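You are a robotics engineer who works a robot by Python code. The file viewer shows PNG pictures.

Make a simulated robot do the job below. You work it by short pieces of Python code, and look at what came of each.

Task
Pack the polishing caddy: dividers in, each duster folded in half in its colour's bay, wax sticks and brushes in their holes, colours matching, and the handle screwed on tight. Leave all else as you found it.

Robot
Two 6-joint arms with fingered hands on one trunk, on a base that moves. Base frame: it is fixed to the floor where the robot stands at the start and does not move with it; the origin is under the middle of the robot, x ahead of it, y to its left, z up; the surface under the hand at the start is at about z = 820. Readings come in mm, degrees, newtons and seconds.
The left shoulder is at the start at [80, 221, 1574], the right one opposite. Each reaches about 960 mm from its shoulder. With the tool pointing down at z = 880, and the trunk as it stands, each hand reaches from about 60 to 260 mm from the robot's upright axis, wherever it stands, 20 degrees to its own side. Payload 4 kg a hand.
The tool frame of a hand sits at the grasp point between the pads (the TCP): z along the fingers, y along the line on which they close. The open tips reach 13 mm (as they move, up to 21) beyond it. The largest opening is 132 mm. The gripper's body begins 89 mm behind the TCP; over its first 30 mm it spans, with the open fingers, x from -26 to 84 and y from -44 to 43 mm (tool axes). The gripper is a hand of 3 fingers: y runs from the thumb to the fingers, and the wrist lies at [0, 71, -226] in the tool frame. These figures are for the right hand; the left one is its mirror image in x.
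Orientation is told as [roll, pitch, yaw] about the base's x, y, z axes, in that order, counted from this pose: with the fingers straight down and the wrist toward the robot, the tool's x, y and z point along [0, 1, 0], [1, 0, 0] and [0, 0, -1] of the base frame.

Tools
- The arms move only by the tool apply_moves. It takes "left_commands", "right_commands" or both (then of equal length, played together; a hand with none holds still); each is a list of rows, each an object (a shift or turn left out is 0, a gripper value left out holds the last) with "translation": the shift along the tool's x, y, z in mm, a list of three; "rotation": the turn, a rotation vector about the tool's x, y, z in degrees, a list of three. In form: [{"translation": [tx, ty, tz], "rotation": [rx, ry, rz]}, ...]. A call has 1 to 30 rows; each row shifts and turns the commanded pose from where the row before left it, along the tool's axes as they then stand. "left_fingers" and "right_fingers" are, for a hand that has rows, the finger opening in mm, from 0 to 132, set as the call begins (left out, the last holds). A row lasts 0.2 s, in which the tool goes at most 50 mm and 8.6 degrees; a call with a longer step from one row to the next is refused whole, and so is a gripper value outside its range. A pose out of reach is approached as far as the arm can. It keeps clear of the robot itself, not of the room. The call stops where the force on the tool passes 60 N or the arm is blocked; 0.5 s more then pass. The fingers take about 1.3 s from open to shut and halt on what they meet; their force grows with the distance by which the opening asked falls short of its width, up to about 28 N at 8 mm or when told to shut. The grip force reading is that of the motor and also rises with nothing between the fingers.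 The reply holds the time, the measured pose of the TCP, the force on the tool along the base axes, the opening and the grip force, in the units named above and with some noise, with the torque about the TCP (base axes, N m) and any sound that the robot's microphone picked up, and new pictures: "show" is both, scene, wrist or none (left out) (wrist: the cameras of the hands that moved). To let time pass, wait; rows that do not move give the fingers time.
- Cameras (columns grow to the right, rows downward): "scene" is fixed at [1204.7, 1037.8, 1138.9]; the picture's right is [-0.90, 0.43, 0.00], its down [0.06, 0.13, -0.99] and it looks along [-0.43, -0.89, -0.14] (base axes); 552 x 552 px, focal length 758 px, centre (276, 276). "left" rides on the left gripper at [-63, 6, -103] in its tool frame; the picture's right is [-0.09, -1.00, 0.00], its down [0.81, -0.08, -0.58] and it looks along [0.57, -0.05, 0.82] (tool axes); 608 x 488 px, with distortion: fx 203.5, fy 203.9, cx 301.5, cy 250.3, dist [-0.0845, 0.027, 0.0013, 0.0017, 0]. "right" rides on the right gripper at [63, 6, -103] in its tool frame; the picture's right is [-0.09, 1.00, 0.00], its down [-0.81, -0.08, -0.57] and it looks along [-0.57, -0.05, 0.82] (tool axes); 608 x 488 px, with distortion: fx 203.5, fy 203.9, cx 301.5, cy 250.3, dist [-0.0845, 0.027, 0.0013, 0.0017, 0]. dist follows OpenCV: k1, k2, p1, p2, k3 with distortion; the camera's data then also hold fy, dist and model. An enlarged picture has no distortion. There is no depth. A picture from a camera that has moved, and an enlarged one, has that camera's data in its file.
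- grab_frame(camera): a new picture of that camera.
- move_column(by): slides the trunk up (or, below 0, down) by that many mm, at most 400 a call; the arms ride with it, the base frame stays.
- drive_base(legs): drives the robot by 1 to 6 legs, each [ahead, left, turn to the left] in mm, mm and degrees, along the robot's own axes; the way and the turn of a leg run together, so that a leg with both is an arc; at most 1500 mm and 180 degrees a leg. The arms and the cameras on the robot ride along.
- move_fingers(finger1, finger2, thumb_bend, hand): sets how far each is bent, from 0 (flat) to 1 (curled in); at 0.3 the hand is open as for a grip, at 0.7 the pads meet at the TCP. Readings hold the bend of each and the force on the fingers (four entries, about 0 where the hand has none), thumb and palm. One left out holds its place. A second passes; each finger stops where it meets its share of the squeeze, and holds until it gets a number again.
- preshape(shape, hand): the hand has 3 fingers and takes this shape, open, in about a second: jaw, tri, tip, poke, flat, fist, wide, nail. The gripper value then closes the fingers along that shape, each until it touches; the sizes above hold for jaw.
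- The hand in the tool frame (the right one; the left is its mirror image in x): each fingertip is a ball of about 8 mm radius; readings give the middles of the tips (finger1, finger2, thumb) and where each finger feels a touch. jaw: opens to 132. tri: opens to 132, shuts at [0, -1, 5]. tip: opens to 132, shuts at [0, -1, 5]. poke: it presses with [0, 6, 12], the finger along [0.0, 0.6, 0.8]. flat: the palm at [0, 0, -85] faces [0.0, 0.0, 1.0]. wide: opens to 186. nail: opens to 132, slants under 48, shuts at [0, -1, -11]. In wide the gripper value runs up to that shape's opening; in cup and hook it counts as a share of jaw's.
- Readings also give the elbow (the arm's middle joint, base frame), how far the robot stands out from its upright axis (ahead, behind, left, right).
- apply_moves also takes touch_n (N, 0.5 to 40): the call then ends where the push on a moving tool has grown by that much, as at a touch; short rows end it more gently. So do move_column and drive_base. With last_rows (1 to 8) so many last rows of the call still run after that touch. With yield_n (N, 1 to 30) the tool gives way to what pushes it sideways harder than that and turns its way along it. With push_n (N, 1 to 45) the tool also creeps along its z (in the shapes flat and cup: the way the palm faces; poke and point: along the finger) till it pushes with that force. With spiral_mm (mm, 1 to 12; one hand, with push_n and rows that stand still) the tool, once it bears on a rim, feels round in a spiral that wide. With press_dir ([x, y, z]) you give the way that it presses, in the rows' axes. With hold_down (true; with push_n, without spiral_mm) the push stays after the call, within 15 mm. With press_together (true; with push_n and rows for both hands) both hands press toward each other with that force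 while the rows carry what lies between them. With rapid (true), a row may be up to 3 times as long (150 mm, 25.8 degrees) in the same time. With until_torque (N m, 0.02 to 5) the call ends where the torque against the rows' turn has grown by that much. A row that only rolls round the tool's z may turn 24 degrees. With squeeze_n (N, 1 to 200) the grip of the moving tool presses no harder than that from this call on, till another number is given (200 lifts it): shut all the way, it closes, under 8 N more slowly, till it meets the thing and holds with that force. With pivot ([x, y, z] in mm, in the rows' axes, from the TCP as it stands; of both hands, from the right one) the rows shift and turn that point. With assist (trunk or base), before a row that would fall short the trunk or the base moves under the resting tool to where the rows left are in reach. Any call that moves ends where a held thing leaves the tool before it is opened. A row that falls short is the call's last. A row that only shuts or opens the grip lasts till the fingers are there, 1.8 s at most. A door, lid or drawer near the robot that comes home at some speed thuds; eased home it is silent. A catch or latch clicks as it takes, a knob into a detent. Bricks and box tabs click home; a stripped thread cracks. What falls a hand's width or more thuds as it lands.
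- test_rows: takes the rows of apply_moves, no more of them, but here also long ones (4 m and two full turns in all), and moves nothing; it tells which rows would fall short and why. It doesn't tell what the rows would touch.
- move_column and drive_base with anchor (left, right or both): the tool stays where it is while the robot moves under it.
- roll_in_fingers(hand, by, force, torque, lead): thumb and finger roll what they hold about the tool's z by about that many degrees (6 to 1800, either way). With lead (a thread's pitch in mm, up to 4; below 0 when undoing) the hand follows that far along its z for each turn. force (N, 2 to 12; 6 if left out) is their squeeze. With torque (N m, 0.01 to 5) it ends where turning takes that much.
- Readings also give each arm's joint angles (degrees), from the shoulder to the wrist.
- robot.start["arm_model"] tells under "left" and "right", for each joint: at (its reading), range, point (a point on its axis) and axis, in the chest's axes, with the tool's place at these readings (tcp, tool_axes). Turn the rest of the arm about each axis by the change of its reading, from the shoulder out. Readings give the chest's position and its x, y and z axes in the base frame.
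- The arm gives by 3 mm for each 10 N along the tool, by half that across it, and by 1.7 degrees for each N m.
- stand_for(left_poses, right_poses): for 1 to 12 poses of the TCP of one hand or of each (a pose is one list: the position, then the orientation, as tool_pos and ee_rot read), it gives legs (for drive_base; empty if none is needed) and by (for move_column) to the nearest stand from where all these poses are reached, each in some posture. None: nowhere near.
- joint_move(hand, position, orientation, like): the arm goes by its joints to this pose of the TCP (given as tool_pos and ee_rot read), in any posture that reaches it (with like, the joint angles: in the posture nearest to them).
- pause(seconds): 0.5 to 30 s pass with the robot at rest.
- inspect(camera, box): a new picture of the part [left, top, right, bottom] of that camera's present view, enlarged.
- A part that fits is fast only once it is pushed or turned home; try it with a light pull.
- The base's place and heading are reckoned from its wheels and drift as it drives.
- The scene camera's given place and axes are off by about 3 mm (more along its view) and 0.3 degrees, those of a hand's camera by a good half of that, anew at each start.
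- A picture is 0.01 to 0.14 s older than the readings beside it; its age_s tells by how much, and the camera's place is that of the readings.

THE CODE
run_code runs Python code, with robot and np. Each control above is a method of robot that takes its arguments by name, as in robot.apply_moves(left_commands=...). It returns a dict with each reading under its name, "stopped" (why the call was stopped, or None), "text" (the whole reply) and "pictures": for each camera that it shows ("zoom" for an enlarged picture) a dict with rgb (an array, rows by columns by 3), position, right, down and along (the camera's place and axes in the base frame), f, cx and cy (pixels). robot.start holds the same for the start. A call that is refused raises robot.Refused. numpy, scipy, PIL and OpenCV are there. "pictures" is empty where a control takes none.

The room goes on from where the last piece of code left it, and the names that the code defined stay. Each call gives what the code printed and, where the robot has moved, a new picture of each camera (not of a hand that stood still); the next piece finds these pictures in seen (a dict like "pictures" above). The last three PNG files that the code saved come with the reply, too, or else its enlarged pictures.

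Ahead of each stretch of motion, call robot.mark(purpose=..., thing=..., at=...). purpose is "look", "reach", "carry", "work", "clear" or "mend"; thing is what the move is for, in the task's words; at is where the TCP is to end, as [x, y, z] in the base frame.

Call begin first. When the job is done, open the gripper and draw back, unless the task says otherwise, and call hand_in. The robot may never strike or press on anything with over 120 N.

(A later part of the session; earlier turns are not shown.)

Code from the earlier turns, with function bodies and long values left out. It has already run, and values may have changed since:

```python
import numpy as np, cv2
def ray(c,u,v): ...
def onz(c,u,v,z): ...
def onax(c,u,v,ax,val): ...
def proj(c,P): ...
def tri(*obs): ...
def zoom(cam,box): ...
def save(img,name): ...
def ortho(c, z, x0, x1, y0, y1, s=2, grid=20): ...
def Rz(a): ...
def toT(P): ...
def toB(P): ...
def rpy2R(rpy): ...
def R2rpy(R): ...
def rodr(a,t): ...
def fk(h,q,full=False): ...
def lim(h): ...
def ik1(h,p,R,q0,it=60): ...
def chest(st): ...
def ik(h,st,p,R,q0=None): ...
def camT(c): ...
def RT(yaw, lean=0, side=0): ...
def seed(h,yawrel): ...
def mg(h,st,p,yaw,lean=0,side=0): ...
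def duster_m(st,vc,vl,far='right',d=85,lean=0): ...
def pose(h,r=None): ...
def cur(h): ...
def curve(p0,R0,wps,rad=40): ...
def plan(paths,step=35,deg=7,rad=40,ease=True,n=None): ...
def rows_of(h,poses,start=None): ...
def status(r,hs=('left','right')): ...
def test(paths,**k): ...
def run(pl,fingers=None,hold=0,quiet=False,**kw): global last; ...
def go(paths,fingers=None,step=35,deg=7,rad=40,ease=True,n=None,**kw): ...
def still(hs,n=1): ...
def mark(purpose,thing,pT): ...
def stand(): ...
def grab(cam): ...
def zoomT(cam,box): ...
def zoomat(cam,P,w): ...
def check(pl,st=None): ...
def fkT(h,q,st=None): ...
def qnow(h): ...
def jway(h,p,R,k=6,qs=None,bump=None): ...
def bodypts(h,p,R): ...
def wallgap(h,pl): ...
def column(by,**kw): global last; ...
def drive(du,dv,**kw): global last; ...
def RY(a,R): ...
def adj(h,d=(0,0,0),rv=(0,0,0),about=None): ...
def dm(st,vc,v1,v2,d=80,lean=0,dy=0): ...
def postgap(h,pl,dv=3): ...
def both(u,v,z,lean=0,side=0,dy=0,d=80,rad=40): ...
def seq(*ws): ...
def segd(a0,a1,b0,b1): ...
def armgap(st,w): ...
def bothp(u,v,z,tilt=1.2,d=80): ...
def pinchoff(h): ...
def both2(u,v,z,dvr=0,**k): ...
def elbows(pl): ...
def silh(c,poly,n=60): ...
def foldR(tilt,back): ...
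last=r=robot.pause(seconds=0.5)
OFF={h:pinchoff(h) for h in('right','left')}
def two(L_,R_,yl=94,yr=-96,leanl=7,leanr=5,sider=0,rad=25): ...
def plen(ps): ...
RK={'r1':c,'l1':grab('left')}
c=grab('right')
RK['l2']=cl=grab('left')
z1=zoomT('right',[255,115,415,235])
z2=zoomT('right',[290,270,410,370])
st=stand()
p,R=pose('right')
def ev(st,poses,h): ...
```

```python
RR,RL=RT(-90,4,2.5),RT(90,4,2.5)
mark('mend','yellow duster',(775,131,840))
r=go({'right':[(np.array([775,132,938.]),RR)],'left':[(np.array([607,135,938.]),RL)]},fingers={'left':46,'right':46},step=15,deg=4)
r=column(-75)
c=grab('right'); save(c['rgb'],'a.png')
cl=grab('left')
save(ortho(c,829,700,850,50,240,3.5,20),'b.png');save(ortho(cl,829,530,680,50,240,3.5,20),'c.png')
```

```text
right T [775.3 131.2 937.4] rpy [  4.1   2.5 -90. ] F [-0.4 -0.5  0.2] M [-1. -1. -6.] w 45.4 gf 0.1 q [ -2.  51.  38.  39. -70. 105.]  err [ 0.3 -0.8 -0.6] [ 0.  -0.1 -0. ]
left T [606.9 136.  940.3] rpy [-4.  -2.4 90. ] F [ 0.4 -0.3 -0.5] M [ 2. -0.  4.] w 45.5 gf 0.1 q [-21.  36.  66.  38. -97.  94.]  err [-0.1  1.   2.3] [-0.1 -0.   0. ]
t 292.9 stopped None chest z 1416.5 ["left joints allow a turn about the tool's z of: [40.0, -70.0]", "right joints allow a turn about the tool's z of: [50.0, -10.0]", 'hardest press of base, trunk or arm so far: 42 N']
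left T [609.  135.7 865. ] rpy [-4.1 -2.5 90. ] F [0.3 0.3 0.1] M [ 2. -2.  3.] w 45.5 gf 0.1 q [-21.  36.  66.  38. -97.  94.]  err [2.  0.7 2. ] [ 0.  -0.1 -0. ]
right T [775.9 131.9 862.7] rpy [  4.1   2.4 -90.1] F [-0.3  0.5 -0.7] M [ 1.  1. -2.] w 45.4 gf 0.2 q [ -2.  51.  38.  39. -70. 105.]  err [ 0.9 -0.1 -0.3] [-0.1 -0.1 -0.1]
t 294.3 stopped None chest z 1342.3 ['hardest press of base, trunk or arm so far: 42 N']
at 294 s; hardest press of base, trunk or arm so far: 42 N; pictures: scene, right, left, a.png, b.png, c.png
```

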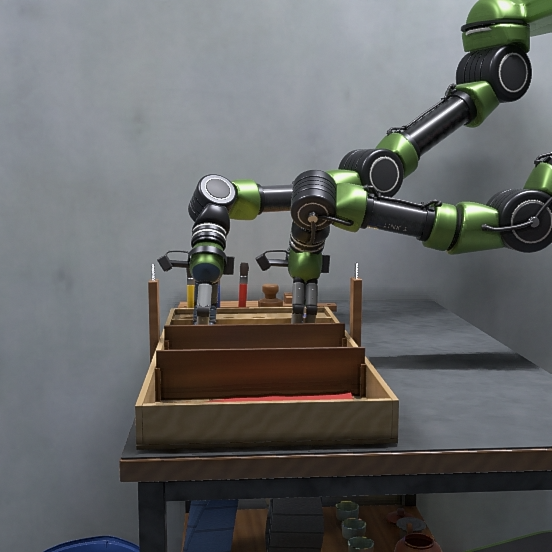

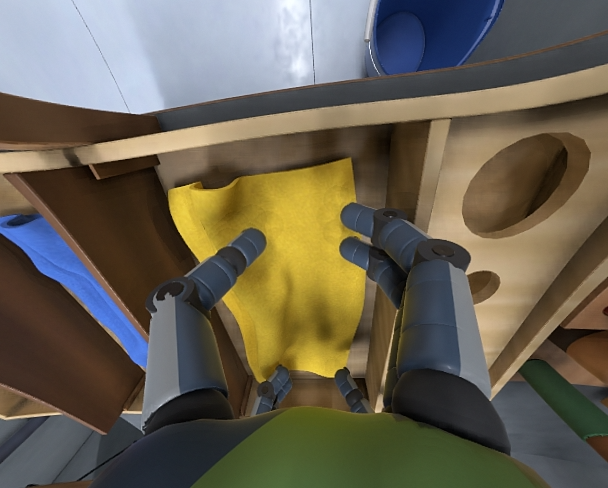

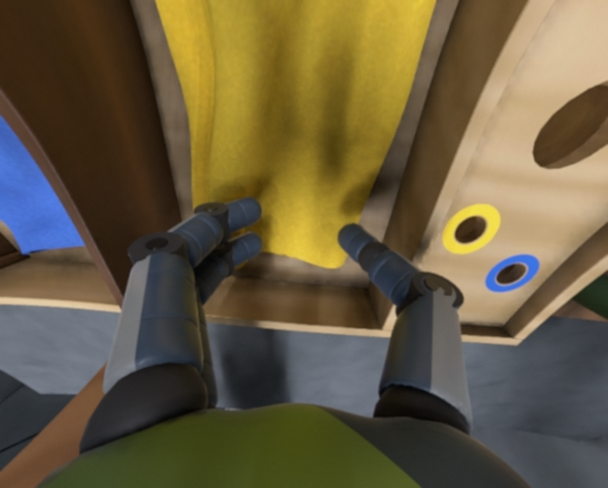

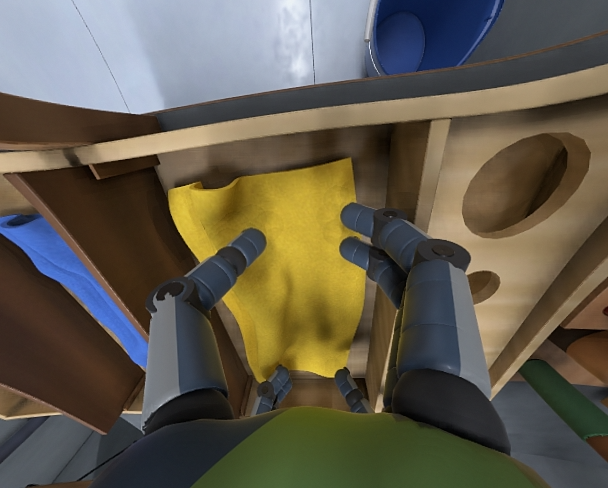

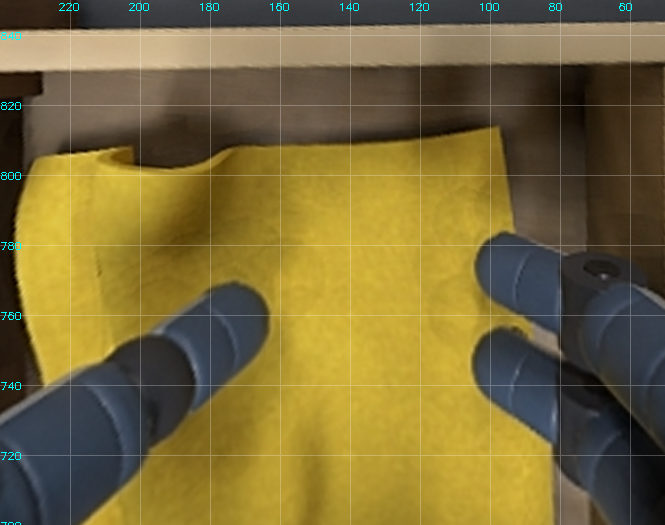

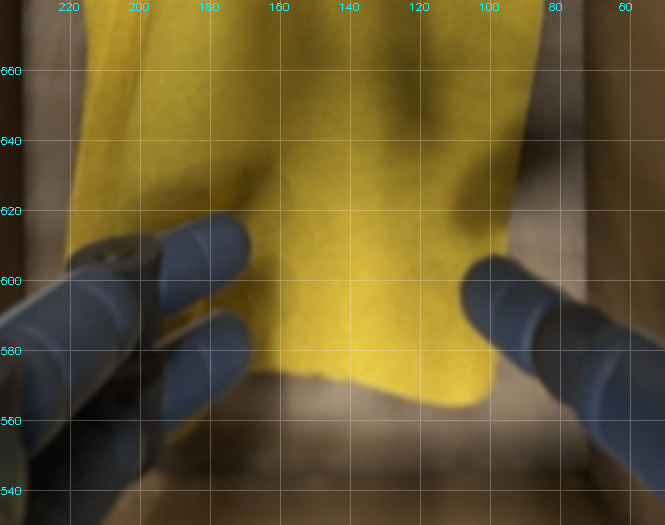

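```python
zs_=(852,846,843,841,839,837)
pl={'right':[(np.array([775,132,z*1.]),RR) for z in zs_],'left':[(np.array([606,134.5,z-1.]),RL) for z in zs_]}
r=run(pl,touch_n=3)
r=run(still(['left','right'],4),push_n=6)
for h in('left','right'):print(r[h+'_fingertips'])
c=grab('right'); save(c['rgb'],'a.png')
```

```text
right T [775.2 132.  845.5] rpy [  4.    2.2 -90.1] F [-0.2  1.9  1.6] M [-1.  1.  3.] w 46.0 gf 0.0 q [ -3.  52.  32.  40. -66. 102.] 
left T [605.9 137.  846.2] rpy [-3.9 -2.5 90. ] F [-0.2 -1.1  1.6] M [2. 1. 1.] w 45.7 gf 0.0 q [-21.  36.  64.  38. -94.  92.] 
t 296.0 stopped stopped in row 4 (right hand): the force on the tool changed by as much as was asked; the commanded pose now lies on the row's line, as far along as the tool got chest z 1342.4 ["left joints allow a turn about the tool's z of: [110.0, -70.0]", "right joints allow a turn about the tool's z of: [50.0, -10.0]", 'hardest press of base, trunk or arm so far: 42 N', "stopped in row 4 (right hand): the force on the tool changed by as much as was asked; the commanded pose now lies on the row's line, as far along as the tool got"]
left T [605.9 135.2 845.4] rpy [-4.1 -2.4 89.9] F [-0.4 -1.   5.5] M [2. 1. 1.] w 46.2 gf 0.0 q [-21.  36.  63.  38. -94.  92.] 
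right T [775.8 132.1 846.1] rpy [  4.1   2.  -90. ] F [-0.2  3.4  5.5] M [-23.   5.   0.] w 45.9 gf 0.1 q [ -3.  53.  30.  40. -66. 102.] 
t 297.2 stopped None chest z 1341.5 ["left joints allow a turn about the tool's z of: [110.0, -70.0]", "right joints allow a turn about the tool's z of: [50.0, 0.0]", 'hardest press of base, trunk or arm so far: 42 N']
[[-12.1, 31.0, 6.2], [12.3, 30.7, 5.9], [0.0, -32.4, 3.5]]
[[11.7, 30.9, 5.1], [-12.0, 29.3, 5.1], [-0.3, -31.8, 4.2]]
at 297 s; hardest press of base, trunk or arm so far: 42 N; pictures: scene, right, left, a.png
```

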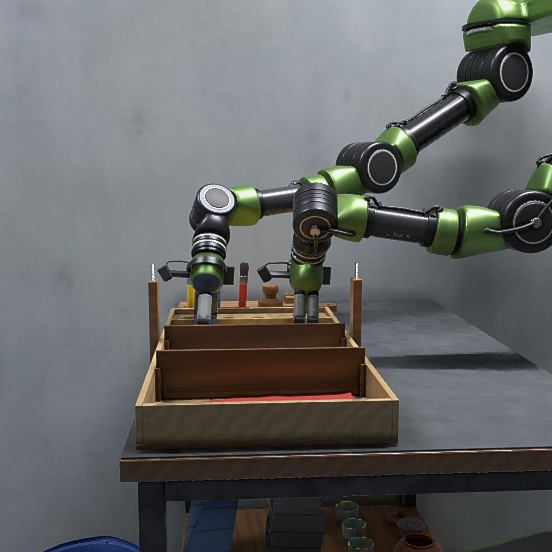

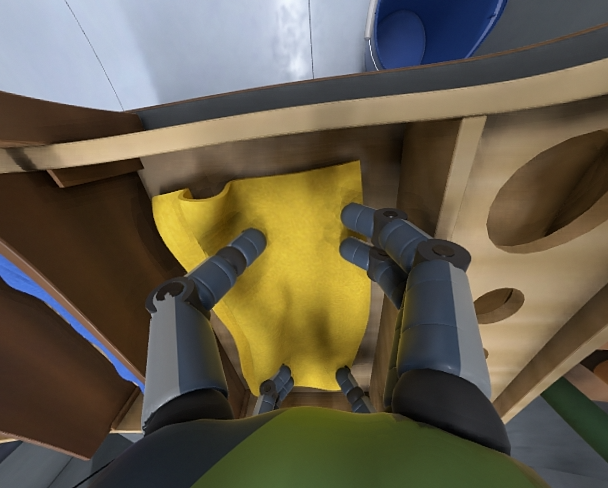

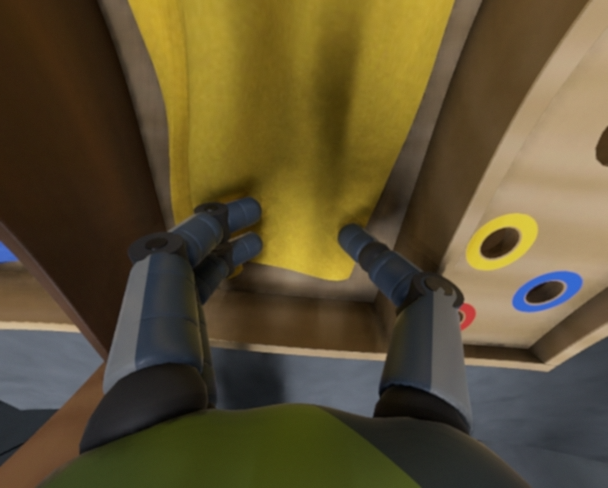

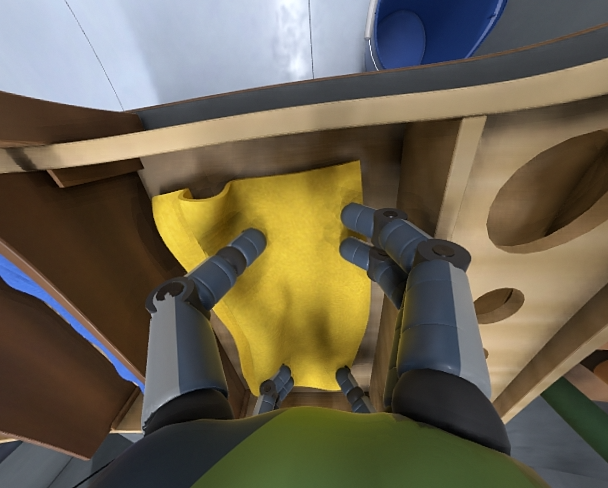

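```python
r=run({'right':[adj('right',d=(0,0.8,0),rv=(-1.5,0,0))]*3,'left':[cur('left')]*3},push_n=6)
print(r['right_finger forces'])
```

```text
right T [776.  132.  846.2] rpy [  4.    1.1 -90. ] F [-1.3  0.3  5.9] M [8. 5. 5.] w 45.0 gf 0.0 q [ -3.  54.  28.  39. -65. 102.] 
left T [606.1 134.9 845.4] rpy [-4.1 -2.4 89.8] F [-1.   0.7  6.7] M [-2.  8. -4.] w 45.6 gf 0.1 q [-21.  36.  63.  38. -94.  92.] 
t 298.5 stopped None chest z 1341.6 ["left joints allow a turn about the tool's z of: [110.0, -70.0]", "right joints allow a turn about the tool's z of: [50.0, 0.0]", 'hardest press of base, trunk or arm so far: 42 N']
[0.0, 0.0, 0.1, 0.1, 0.0, 0.1]
at 298 s; hardest press of base, trunk or arm so far: 42 N; pictures: scene
```

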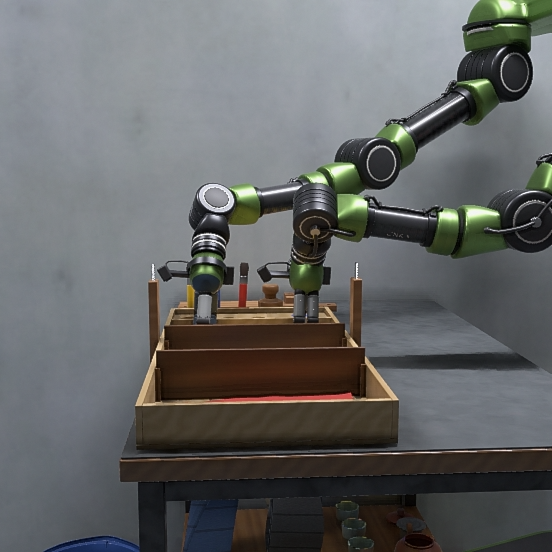

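```python
r=run(still(['left','right'],4),fingers={'left':28,'right':28},push_n=6)
for h in('left','right'):print(r[h+'_fingertips'])
zr=zoomT('right',[200,140,420,320]); save(zr['rgb'],'a.png')
zl=zoomT('left',[200,140,420,320]); save(zl['rgb'],'b.png')
```

```text
left T [605.8 134.7 843.3] rpy [-4.2 -2.6 90. ] F [ 1.7 -0.1  2.5] M [ 5.  2. -1.] w 17.8 gf 4.6 q [-21.  36.  63.  38. -94.  92.] 
right T [776.  133.1 844.4] rpy [  4.1   1.1 -90. ] F [-0.  -0.4  3.2] M [ 0.  0. -2.] w 16.7 gf 3.2 q [ -3.  54.  28.  39. -65. 102.] 
t 299.9 stopped None chest z 1341.3 ["left joints allow a turn about the tool's z of: [110.0, -70.0]", "right joints allow a turn about the tool's z of: [50.0, 0.0]", 'hardest press of base, trunk or arm so far: 42 N']
[[-11.4, 11.0, 3.2], [11.7, 12.9, 2.8], [0.3, -10.0, 1.4]]
[[12.3, 11.1, 3.0], [-11.6, 13.9, 2.8], [-0.6, -9.9, 0.4]]
at 300 s; hardest press of base, trunk or arm so far: 42 N; pictures: scene, right, left, a.png, b.png
```

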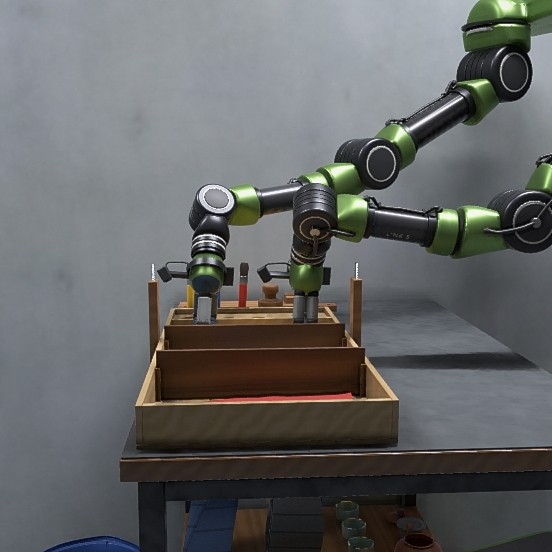

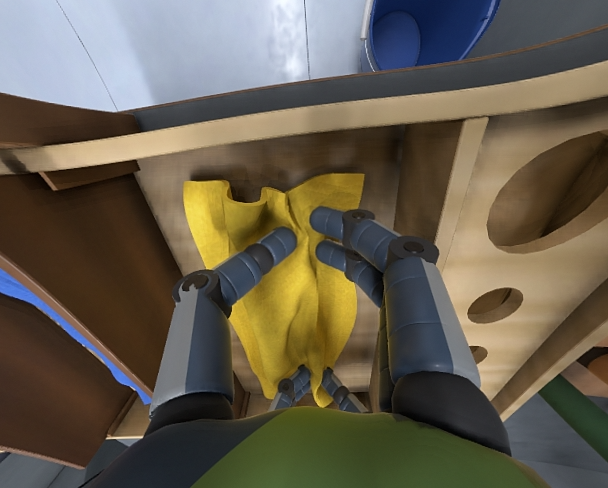

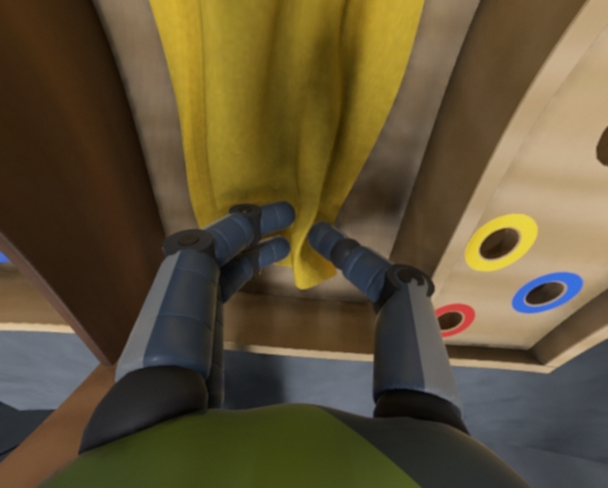

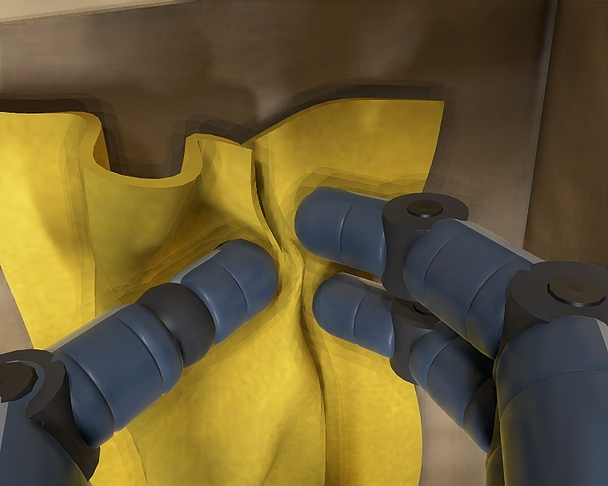

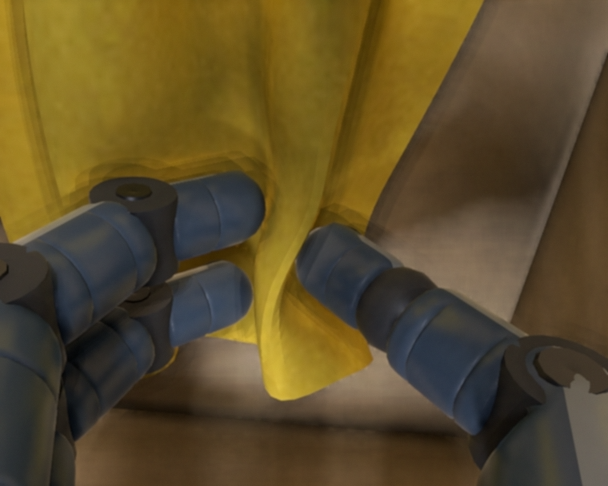

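```python
r=run(still(['left','right'],3),fingers={'left':0,'right':0},push_n=3)
for h in('left','right'):
    print(r[h+'_fingertips']);OFF[h]=pinchoff(h)
r=go({'right':[(np.array([775,128,890.]),RT(-90,5,0))],'left':[(np.array([607,130,890.]),RT(90,5,0))]},step=10)
zr=zoomT('right',[200,140,420,320]); save(zr['rgb'],'a.png')
zl=zoomT('left',[200,140,420,320]); save(zl['rgb'],'b.png')
```

```text
left T [606.1 135.8 844.4] rpy [-4.2 -2.6 90. ] F [1.4 0.1 2.5] M [ 6.  4. -2.] w 12.0 gf 28.4 q [-21.  36.  63.  38. -94.  92.] 
right T [775.7 132.9 844.4] rpy [  4.1   1.1 -89.9] F [-0.6 -0.2  3.1] M [-1.  4.  1.] w 8.2 gf 28.1 q [ -3.  54.  28.  39. -65. 102.] 
t 301.8 stopped None chest z 1341.3 ["left joints allow a turn about the tool's z of: [110.0, -70.0]", "right joints allow a turn about the tool's z of: [50.0, 0.0]", 'hardest press of base, trunk or arm so far: 42 N']
[[-11.8, 9.2, 2.6], [11.7, 10.4, 3.3], [0.4, -7.9, 0.8]]
[[12.3, 0.9, 1.2], [-11.7, 9.9, 2.8], [-0.2, -3.1, -1.1]]
right T [774.1 127.8 888. ] rpy [  4.9  -0.1 -90. ] F [-0.8  0.3 -1. ] M [-1.  2.  3.] w 5.4 gf 28.1 q [ -3.  50.  45.  35. -74. 110.]  err [-0.9 -0.2 -2. ] [-0.1  0.1 -0. ]
left T [607.9 128.7 888.2] rpy [-4.9  0.2 90.1] F [-0.2  0.1  0.2] M [-1.  1.  3.] w 11.6 gf 27.9 q [-21.  36.  69.  41. -99.  96.]  err [ 0.9 -1.3 -1.8] [-0.2  0.1  0.1]
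t 303.7 stopped None chest z 1341.8 ["left joints allow a turn about the tool's z of: [30.0, -70.0]", "right joints allow a turn about the tool's z of: [50.0, -20.0]", 'hardest press of base, trunk or arm so far: 42 N']
at 304 s; hardest press of base, trunk or arm so far: 42 N; pictures: scene, right, left, a.png, b.png
```

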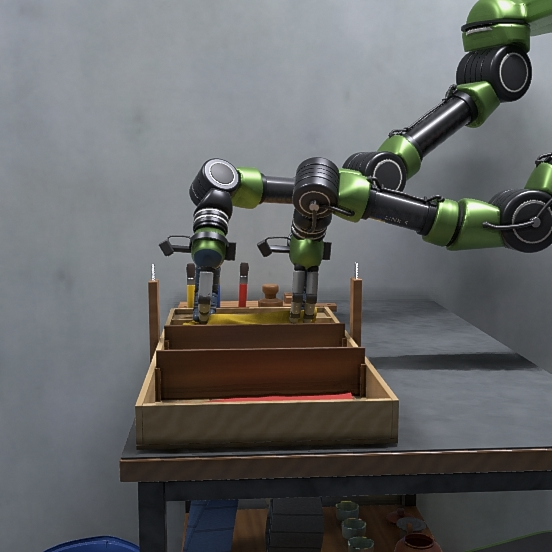

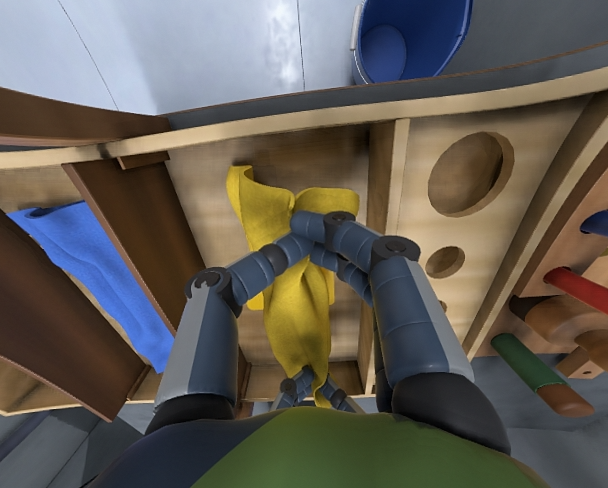

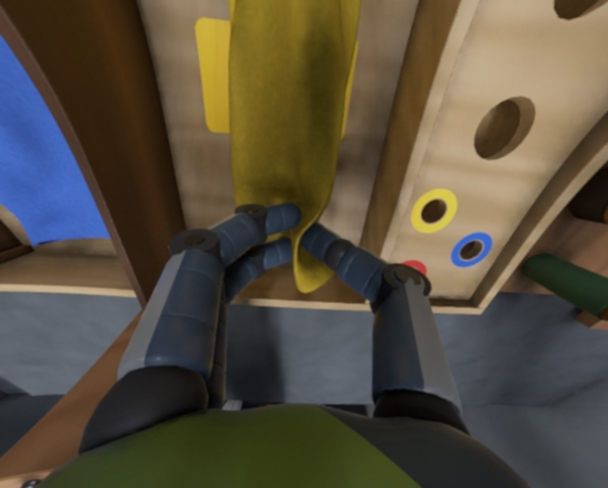

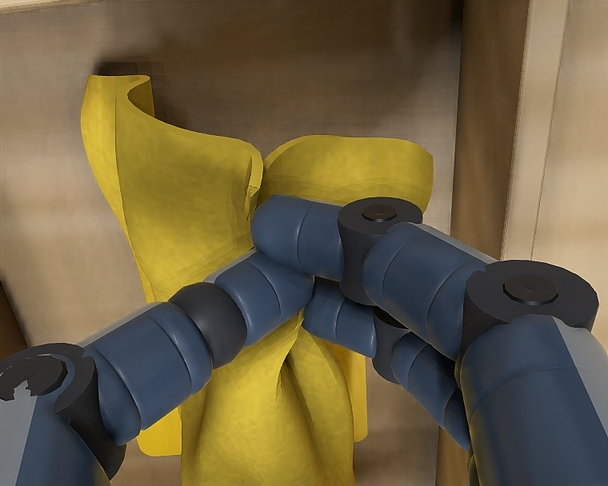

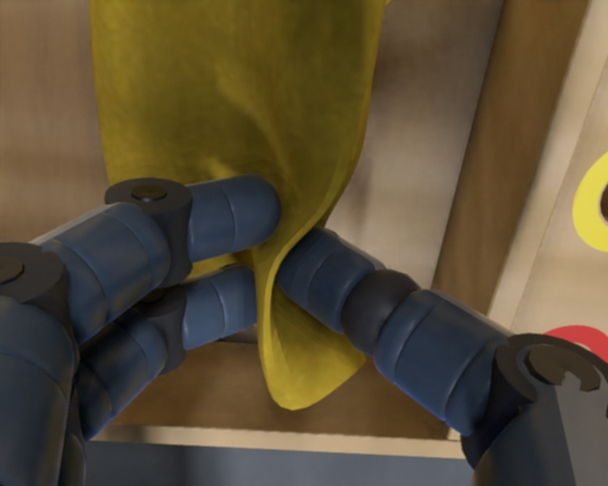

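```python
r=column(90)
zs=zoomT('scene',[170,215,340,335]); save(zs['rgb'],'a.png')
zr=zoomT('right',[200,110,420,320]); save(zr['rgb'],'b.png')
```

```text
left T [608.  130.6 976.9] rpy [-4.8  0.2 89.9] F [ 0.2  0.4 -0.2] M [0. 2. 3.] w 11.6 gf 27.7 q [-21.  36.  70.  41. -99.  96.] 
right T [774.3 126.8 977.9] rpy [  4.9  -0.1 -90. ] F [0.5 0.3 0. ] M [-3.  1.  1.] w 5.3 gf 27.7 q [ -3.  50.  45.  35. -74. 110.]  err [-0.7 -1.2 -2.1] [-0.1  0.1 -0. ]
t 309.8 stopped None chest z 1430.2 ['hardest press of base, trunk or arm so far: 42 N']
at 310 s; hardest press of base, trunk or arm so far: 42 N; pictures: scene, right, left, a.png, b.png
```

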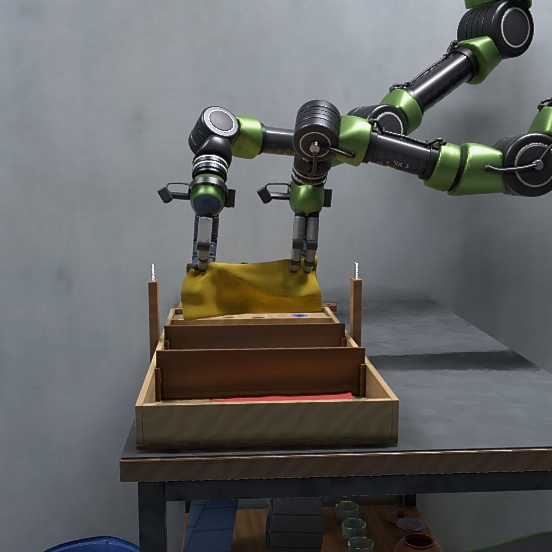

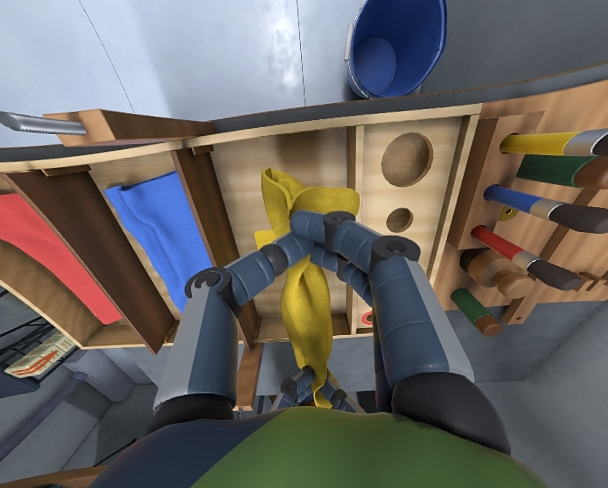

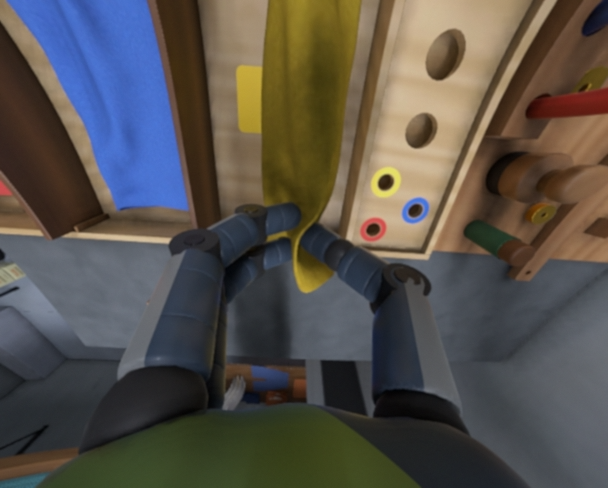

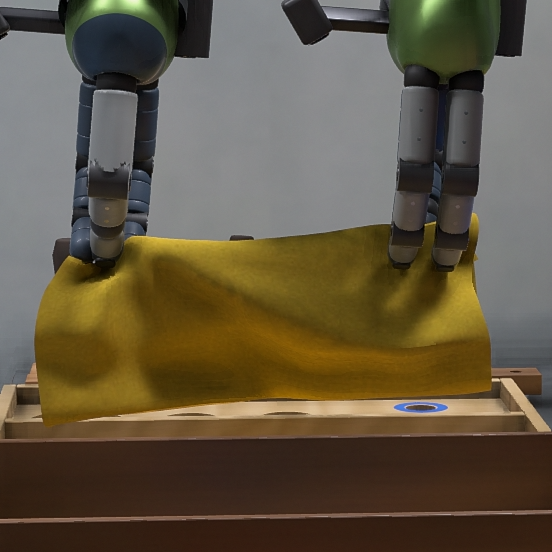

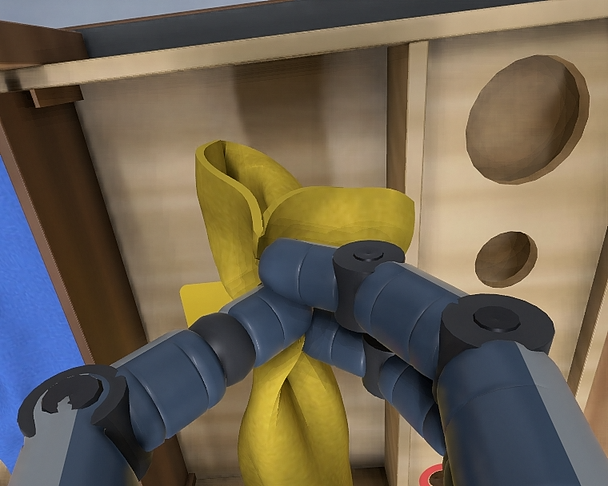

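```python
print(pose('left')[0],pose('right')[0],stand(),OFF)
RK['r3']=grab('right');RK['l3']=grab('left')
def LR(L_,R_,ln=9,sd=0,rad=25):
    return {'left':(np.array(L_,float),RT(90,ln,sd),rad),'right':(np.array(R_,float),RT(-90,ln,sd),rad)}
WA=seq(LR((607,18,1012),(774,25,1028)))
pl=plan(WA,step=20);check(pl)
WB=seq(LR((607,62,914),(774,70,930)),LR((607,105,886),(774,120,896)),LR((607,150,860),(774,168,862)),LR((607,148,854),(774,165,854)))
s2=stand()[:3]+(1370,)
for h in('left','right'):
    q=qnow(h);o=[]
    for p,R,_ in WB[h]:
        q,e,m=ik(h,s2,p,R,q);o.append(round(m) if e<1 else -round(e))
    print(h,o,postgap(h,{h:[w[:2] for w in WB[h]]}))
```

```text
[608.  130.6 976.9] [774.3 126.8 977.9] (np.float64(4.822515920150853), np.float64(-45.114003814778975), 21.9, 1430.2) {'right': array([0. , 1.2, 5. ]), 'left': array([0., 1., 5.])}
right [40, 38, 35, 33, 30, 28, 27, 26] q end [  5.  40.  71.  36. -89. 110.]
left [17, 17, 18, 19, 20, 21, 22, 22] q end [-32.  36.  75.  38. -93. 105.]
left [23, 24, 24, 25] [109, 65, 26, 25]
right [34, 44, 21, 17] [122, 79, 36, 39]
at 314 s; hardest press of base, trunk or arm so far: 42 N; pictures: none, as the robot has not moved
```

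```python
mark('mend','yellow duster',(774,165,854))
r=run(pl,quiet=True)
r=column(-62)
zs=zoomT('scene',[170,225,340,335]); save(zs['rgb'],'a.png')
```

```text
left T [604.   16.5 951.7] rpy [-8.9  0.  90.1] F [0.7 0.1 0.4] M [ 1.  0. -3.] w 11.6 gf 28.0 q [-32.  36.  76.  38. -93. 105.] 
right T [771.8  23.8 965.3] rpy [  8.7   0.1 -90. ] F [-1.   0.1  0. ] M [-1.  4.  1.] w 5.3 gf 28.1 q [  5.  40.  71.  36. -89. 110.]  err [-2.2 -1.2 -0.7] [0.1 0.3 0. ]
t 318.4 stopped None chest z 1369.5 ['hardest press of base, trunk or arm so far: 42 N']
at 319 s; hardest press of base, trunk or arm so far: 42 N; pictures: scene, right, left, a.png
```

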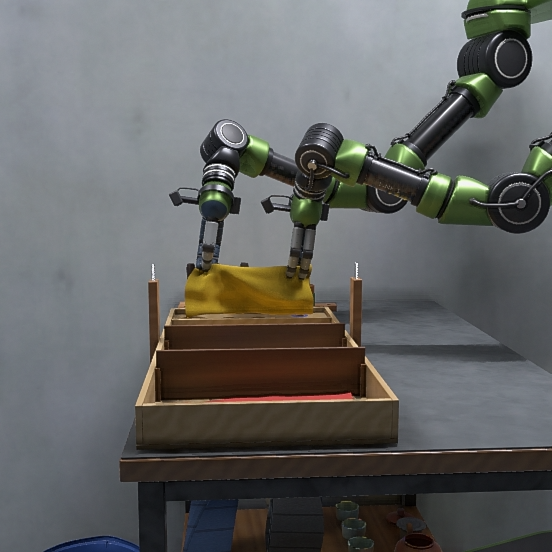

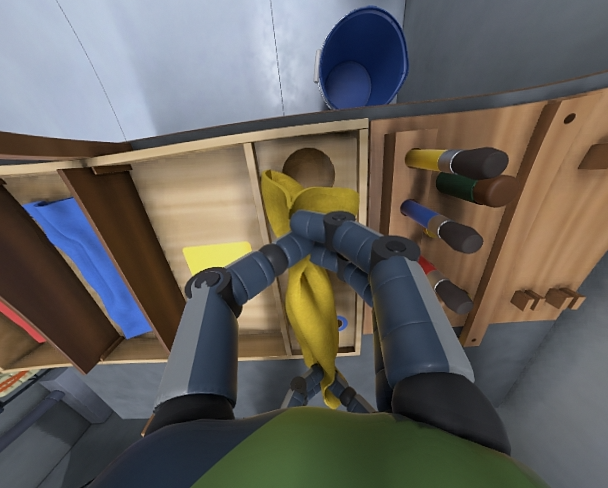

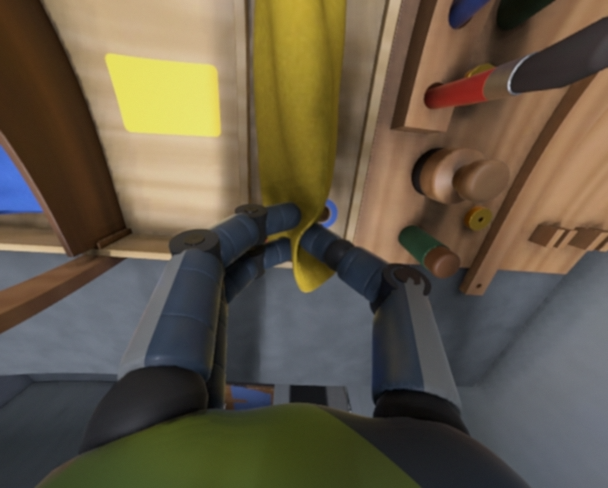

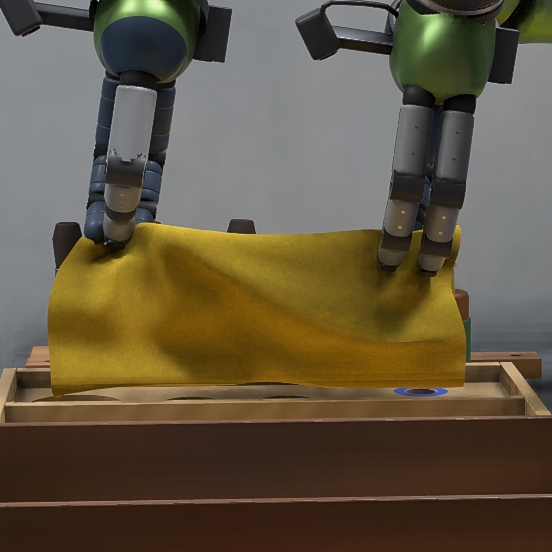

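```python
RK['r4']=c=grab('right');RK['l4']=grab('left')
print(tri((zs,53,396),(c,266,171)))
WB=seq(LR((607,19,932),(774,26,945),rad=12),LR((607,62,908),(774,70,922)),LR((607,105,884),(774,120,893)),LR((607,150,862),(774,168,864)))
r=go(WB,step=14)
c=grab('right'); save(ortho(c,832,520,860,40,260,2.6,20),'b.png')
```

```text
(array([805.7,  56. , 875.6]), array([0.8, 0.8]))
right T [772.4 168.2 862. ] rpy [  9.    0.1 -89.9] F [-0.6  0.9  0. ] M [1. 4. 0.] w 5.3 gf 27.6 q [ -7.  54.  26.  37. -57. 102.]  err [-1.6  0.2 -2. ] [0.1 0.  0.1]
left T [609.4 150.  860.7] rpy [-9.3 -0.1 90.1] F [-0.2  0.  -1.5] M [-2. -1.  1.] w 10.9 gf 28.1 q [-19.  32.  66.  40. -91.  87.]  err [ 2.4 -0.  -1.3] [ 0.1 -0.3  0.1]
t 327.1 stopped None chest z 1368.3 ["left joints allow a turn about the tool's z of: [60.0, -80.0]", "right joints allow a turn about the tool's z of: [50.0, 0.0]", 'hardest press of base, trunk or arm so far: 42 N']
at 327 s; hardest press of base, trunk or arm so far: 42 N; pictures: scene, right, left, b.png
```

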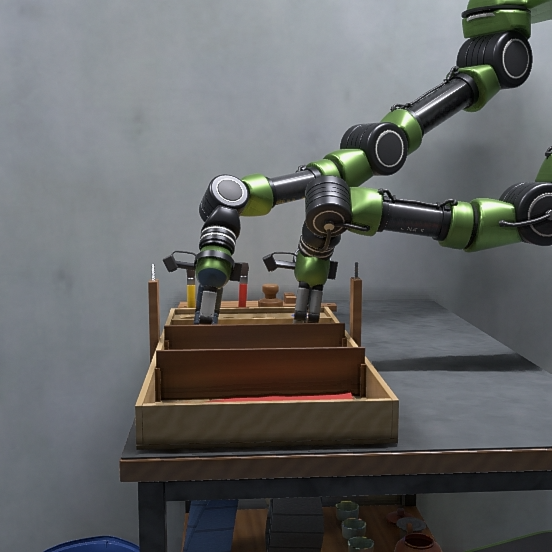

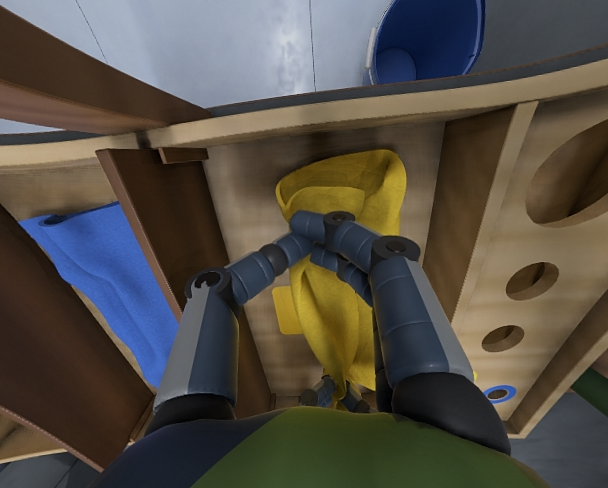

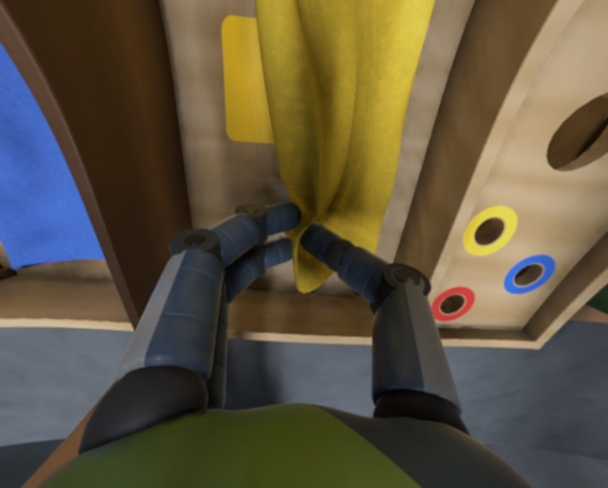

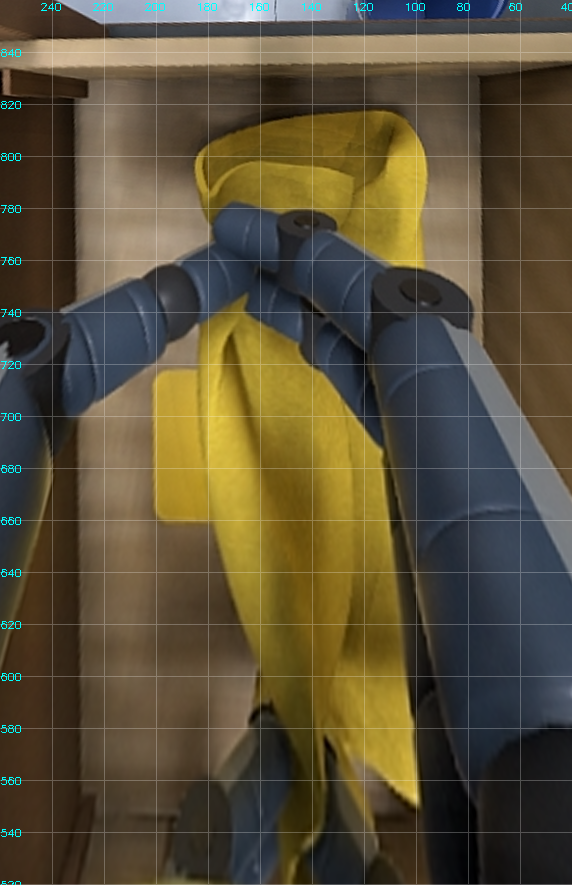

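```python
zr=zoomT('right',[250,120,440,290]); save(zr['rgb'],'a.png')
r=go(seq(LR((609,143,851),(773,161,851),rad=4),LR((610,130,850),(772,149,850))),step=7)
c=grab('right'); save(ortho(c,832,520,860,40,260,2.6,20),'b.png')
```

```text
right T [771.3 149.4 849.6] rpy [  9.    0.1 -89.9] F [-0.5 -0.2  1.9] M [-5.  4. -2.] w 5.3 gf 28.0 q [ -6.  50.  32.  37. -60. 102.]  err [-0.7  0.4 -0.4] [0.1 0.  0.1]
left T [610.9 128.2 849.6] rpy [-9.2  0.  90.1] F [-0.3  1.1  1. ] M [3. 1. 2.] w 10.9 gf 27.9 q [-21.  33.  64.  40. -88.  87.]  err [ 0.9 -1.8 -0.4] [ 0.  -0.2  0.1]
t 333.8 stopped None chest z 1368.3 ["left joints allow a turn about the tool's z of: [90.0, -70.0]", "right joints allow a turn about the tool's z of: [50.0, 0.0]", 'hardest press of base, trunk or arm so far: 42 N']
at 334 s; hardest press of base, trunk or arm so far: 42 N; pictures: scene, right, left, a.png, b.png
```

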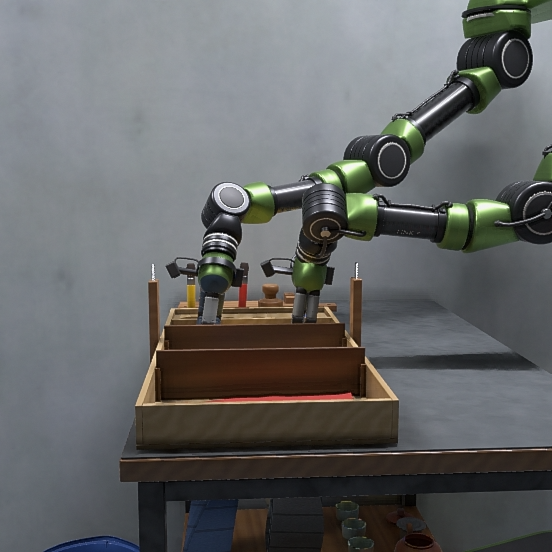

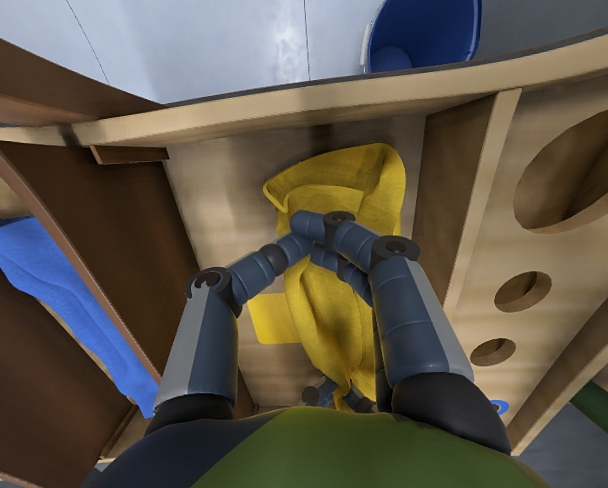

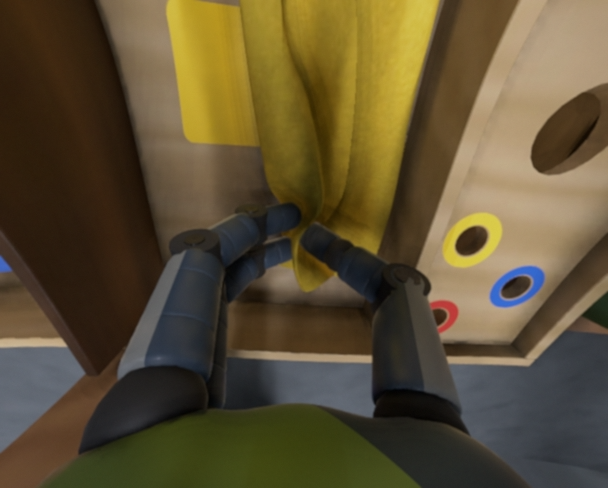

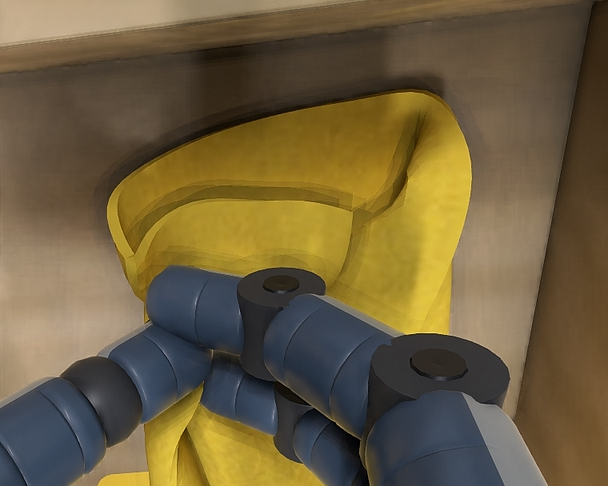

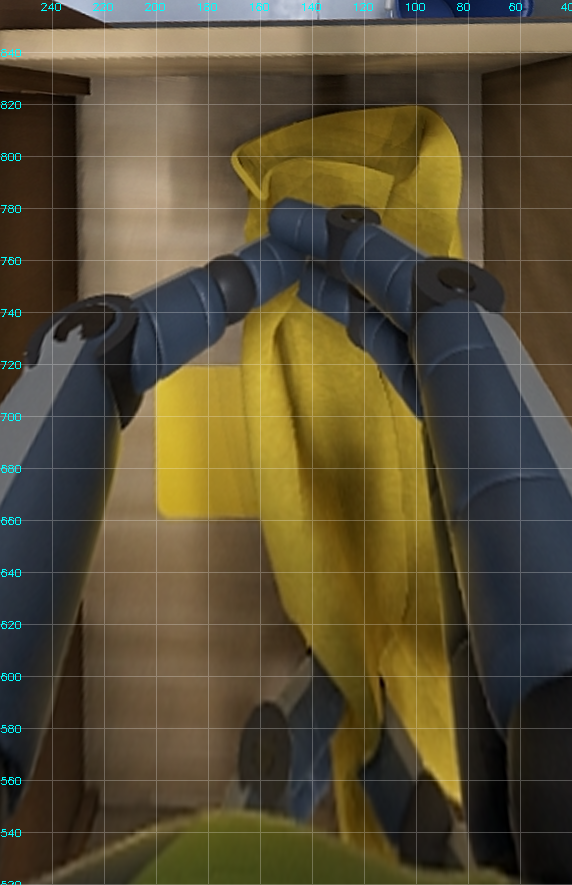

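```python
mark('clear','yellow duster',(770,150,925))
pl=plan(seq(LR((609,134,866),(772,152,866),rad=4),LR((607,138,925),(770,150,925))),step=12)
r=run(pl,fingers={'left':34,'right':34})
c=grab('right'); save(ortho(c,833,520,860,40,260,2.6,20),'b.png')
cl=grab('left');save(ortho(cl,833,520,760,40,260,2.6,20),'c.png')
```

```text
right T [768.1 149.5 924.8] rpy [  9.    0.1 -89.9] F [-0.1 -0.1  0.4] M [-1. -0.  1.] w 34.7 gf 0.1 q [ -6.  47.  50.  33. -72. 111.]  err [-1.9 -0.5 -0.2] [0.1 0.  0.1]
left T [608.7 136.3 924.4] rpy [-9.3  0.1 90.1] F [ 1.   0.1 -0.3] M [-3. -1.  0.] w 34.4 gf 0.1 q [-20.  34.  75.  41. -98.  94.]  err [ 1.7 -1.7 -0.6] [-0.1 -0.3  0.1]
t 336.7 stopped None chest z 1368.3 ["left joints allow a turn about the tool's z of: [30.0, -70.0]", "right joints allow a turn about the tool's z of: [50.0, -30.0]", 'hardest press of base, trunk or arm so far: 42 N']
at 337 s; hardest press of base, trunk or arm so far: 42 N; pictures: scene, right, left, b.png, c.png
```

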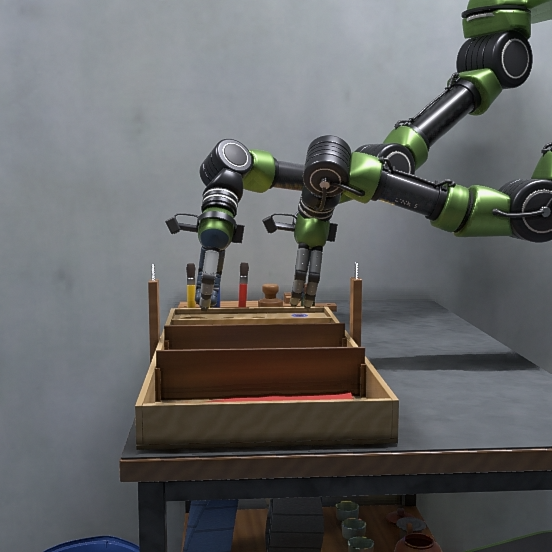

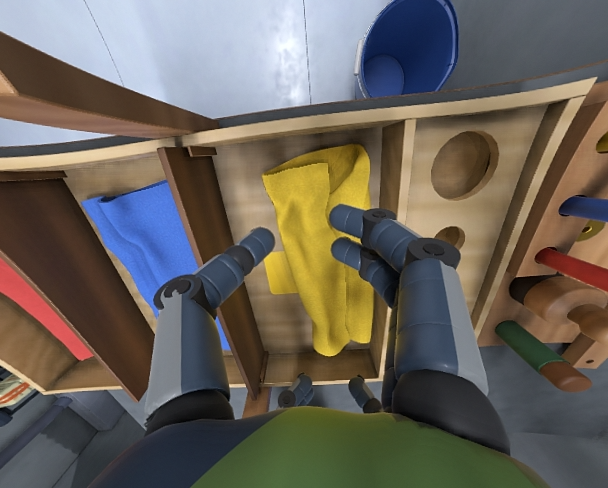

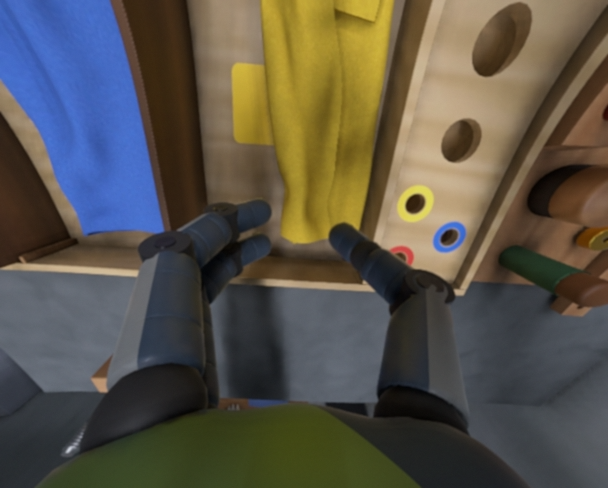

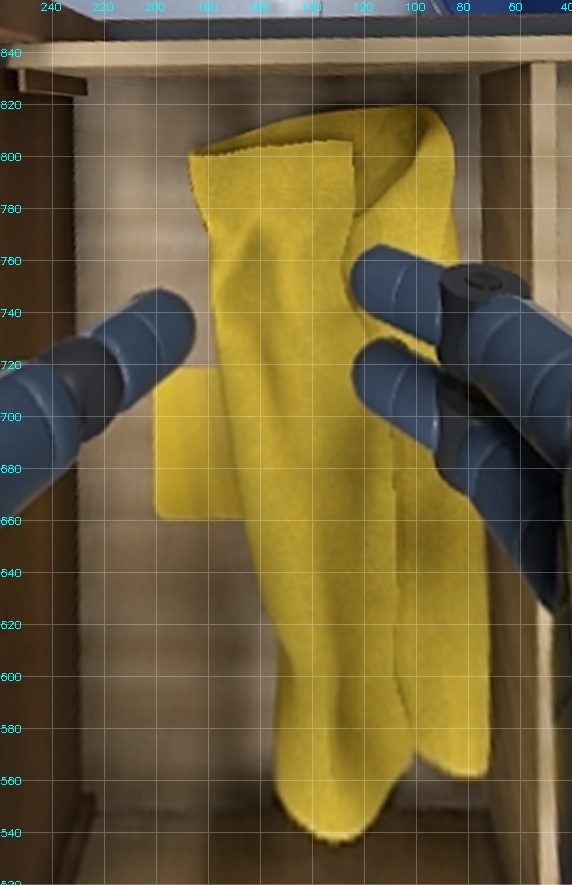

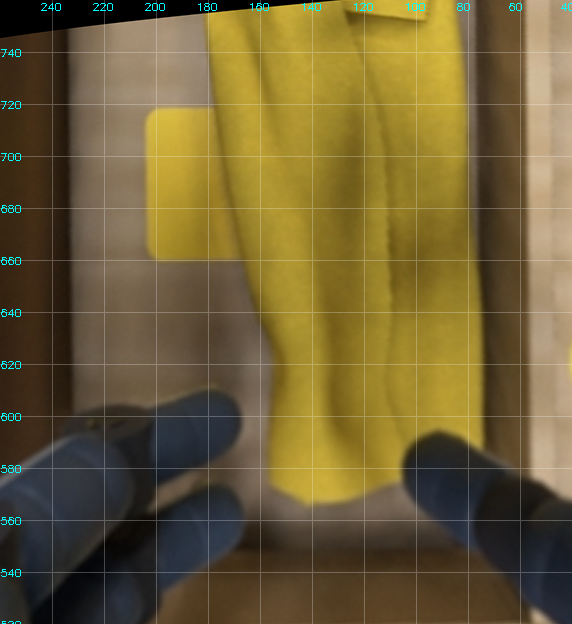

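```python
zr=zoomT('right',[250,130,400,250]); save(zr['rgb'],'a.png')
zl=zoomT('left',[250,0,420,136]); save(zl['rgb'],'b.png')
zr2=zoomT('right',[280,265,400,365]); save(zr2['rgb'],'c.png')
```

```text
at 337 s; hardest press of base, trunk or arm so far: 42 N; pictures: a.png, b.png, c.png
```

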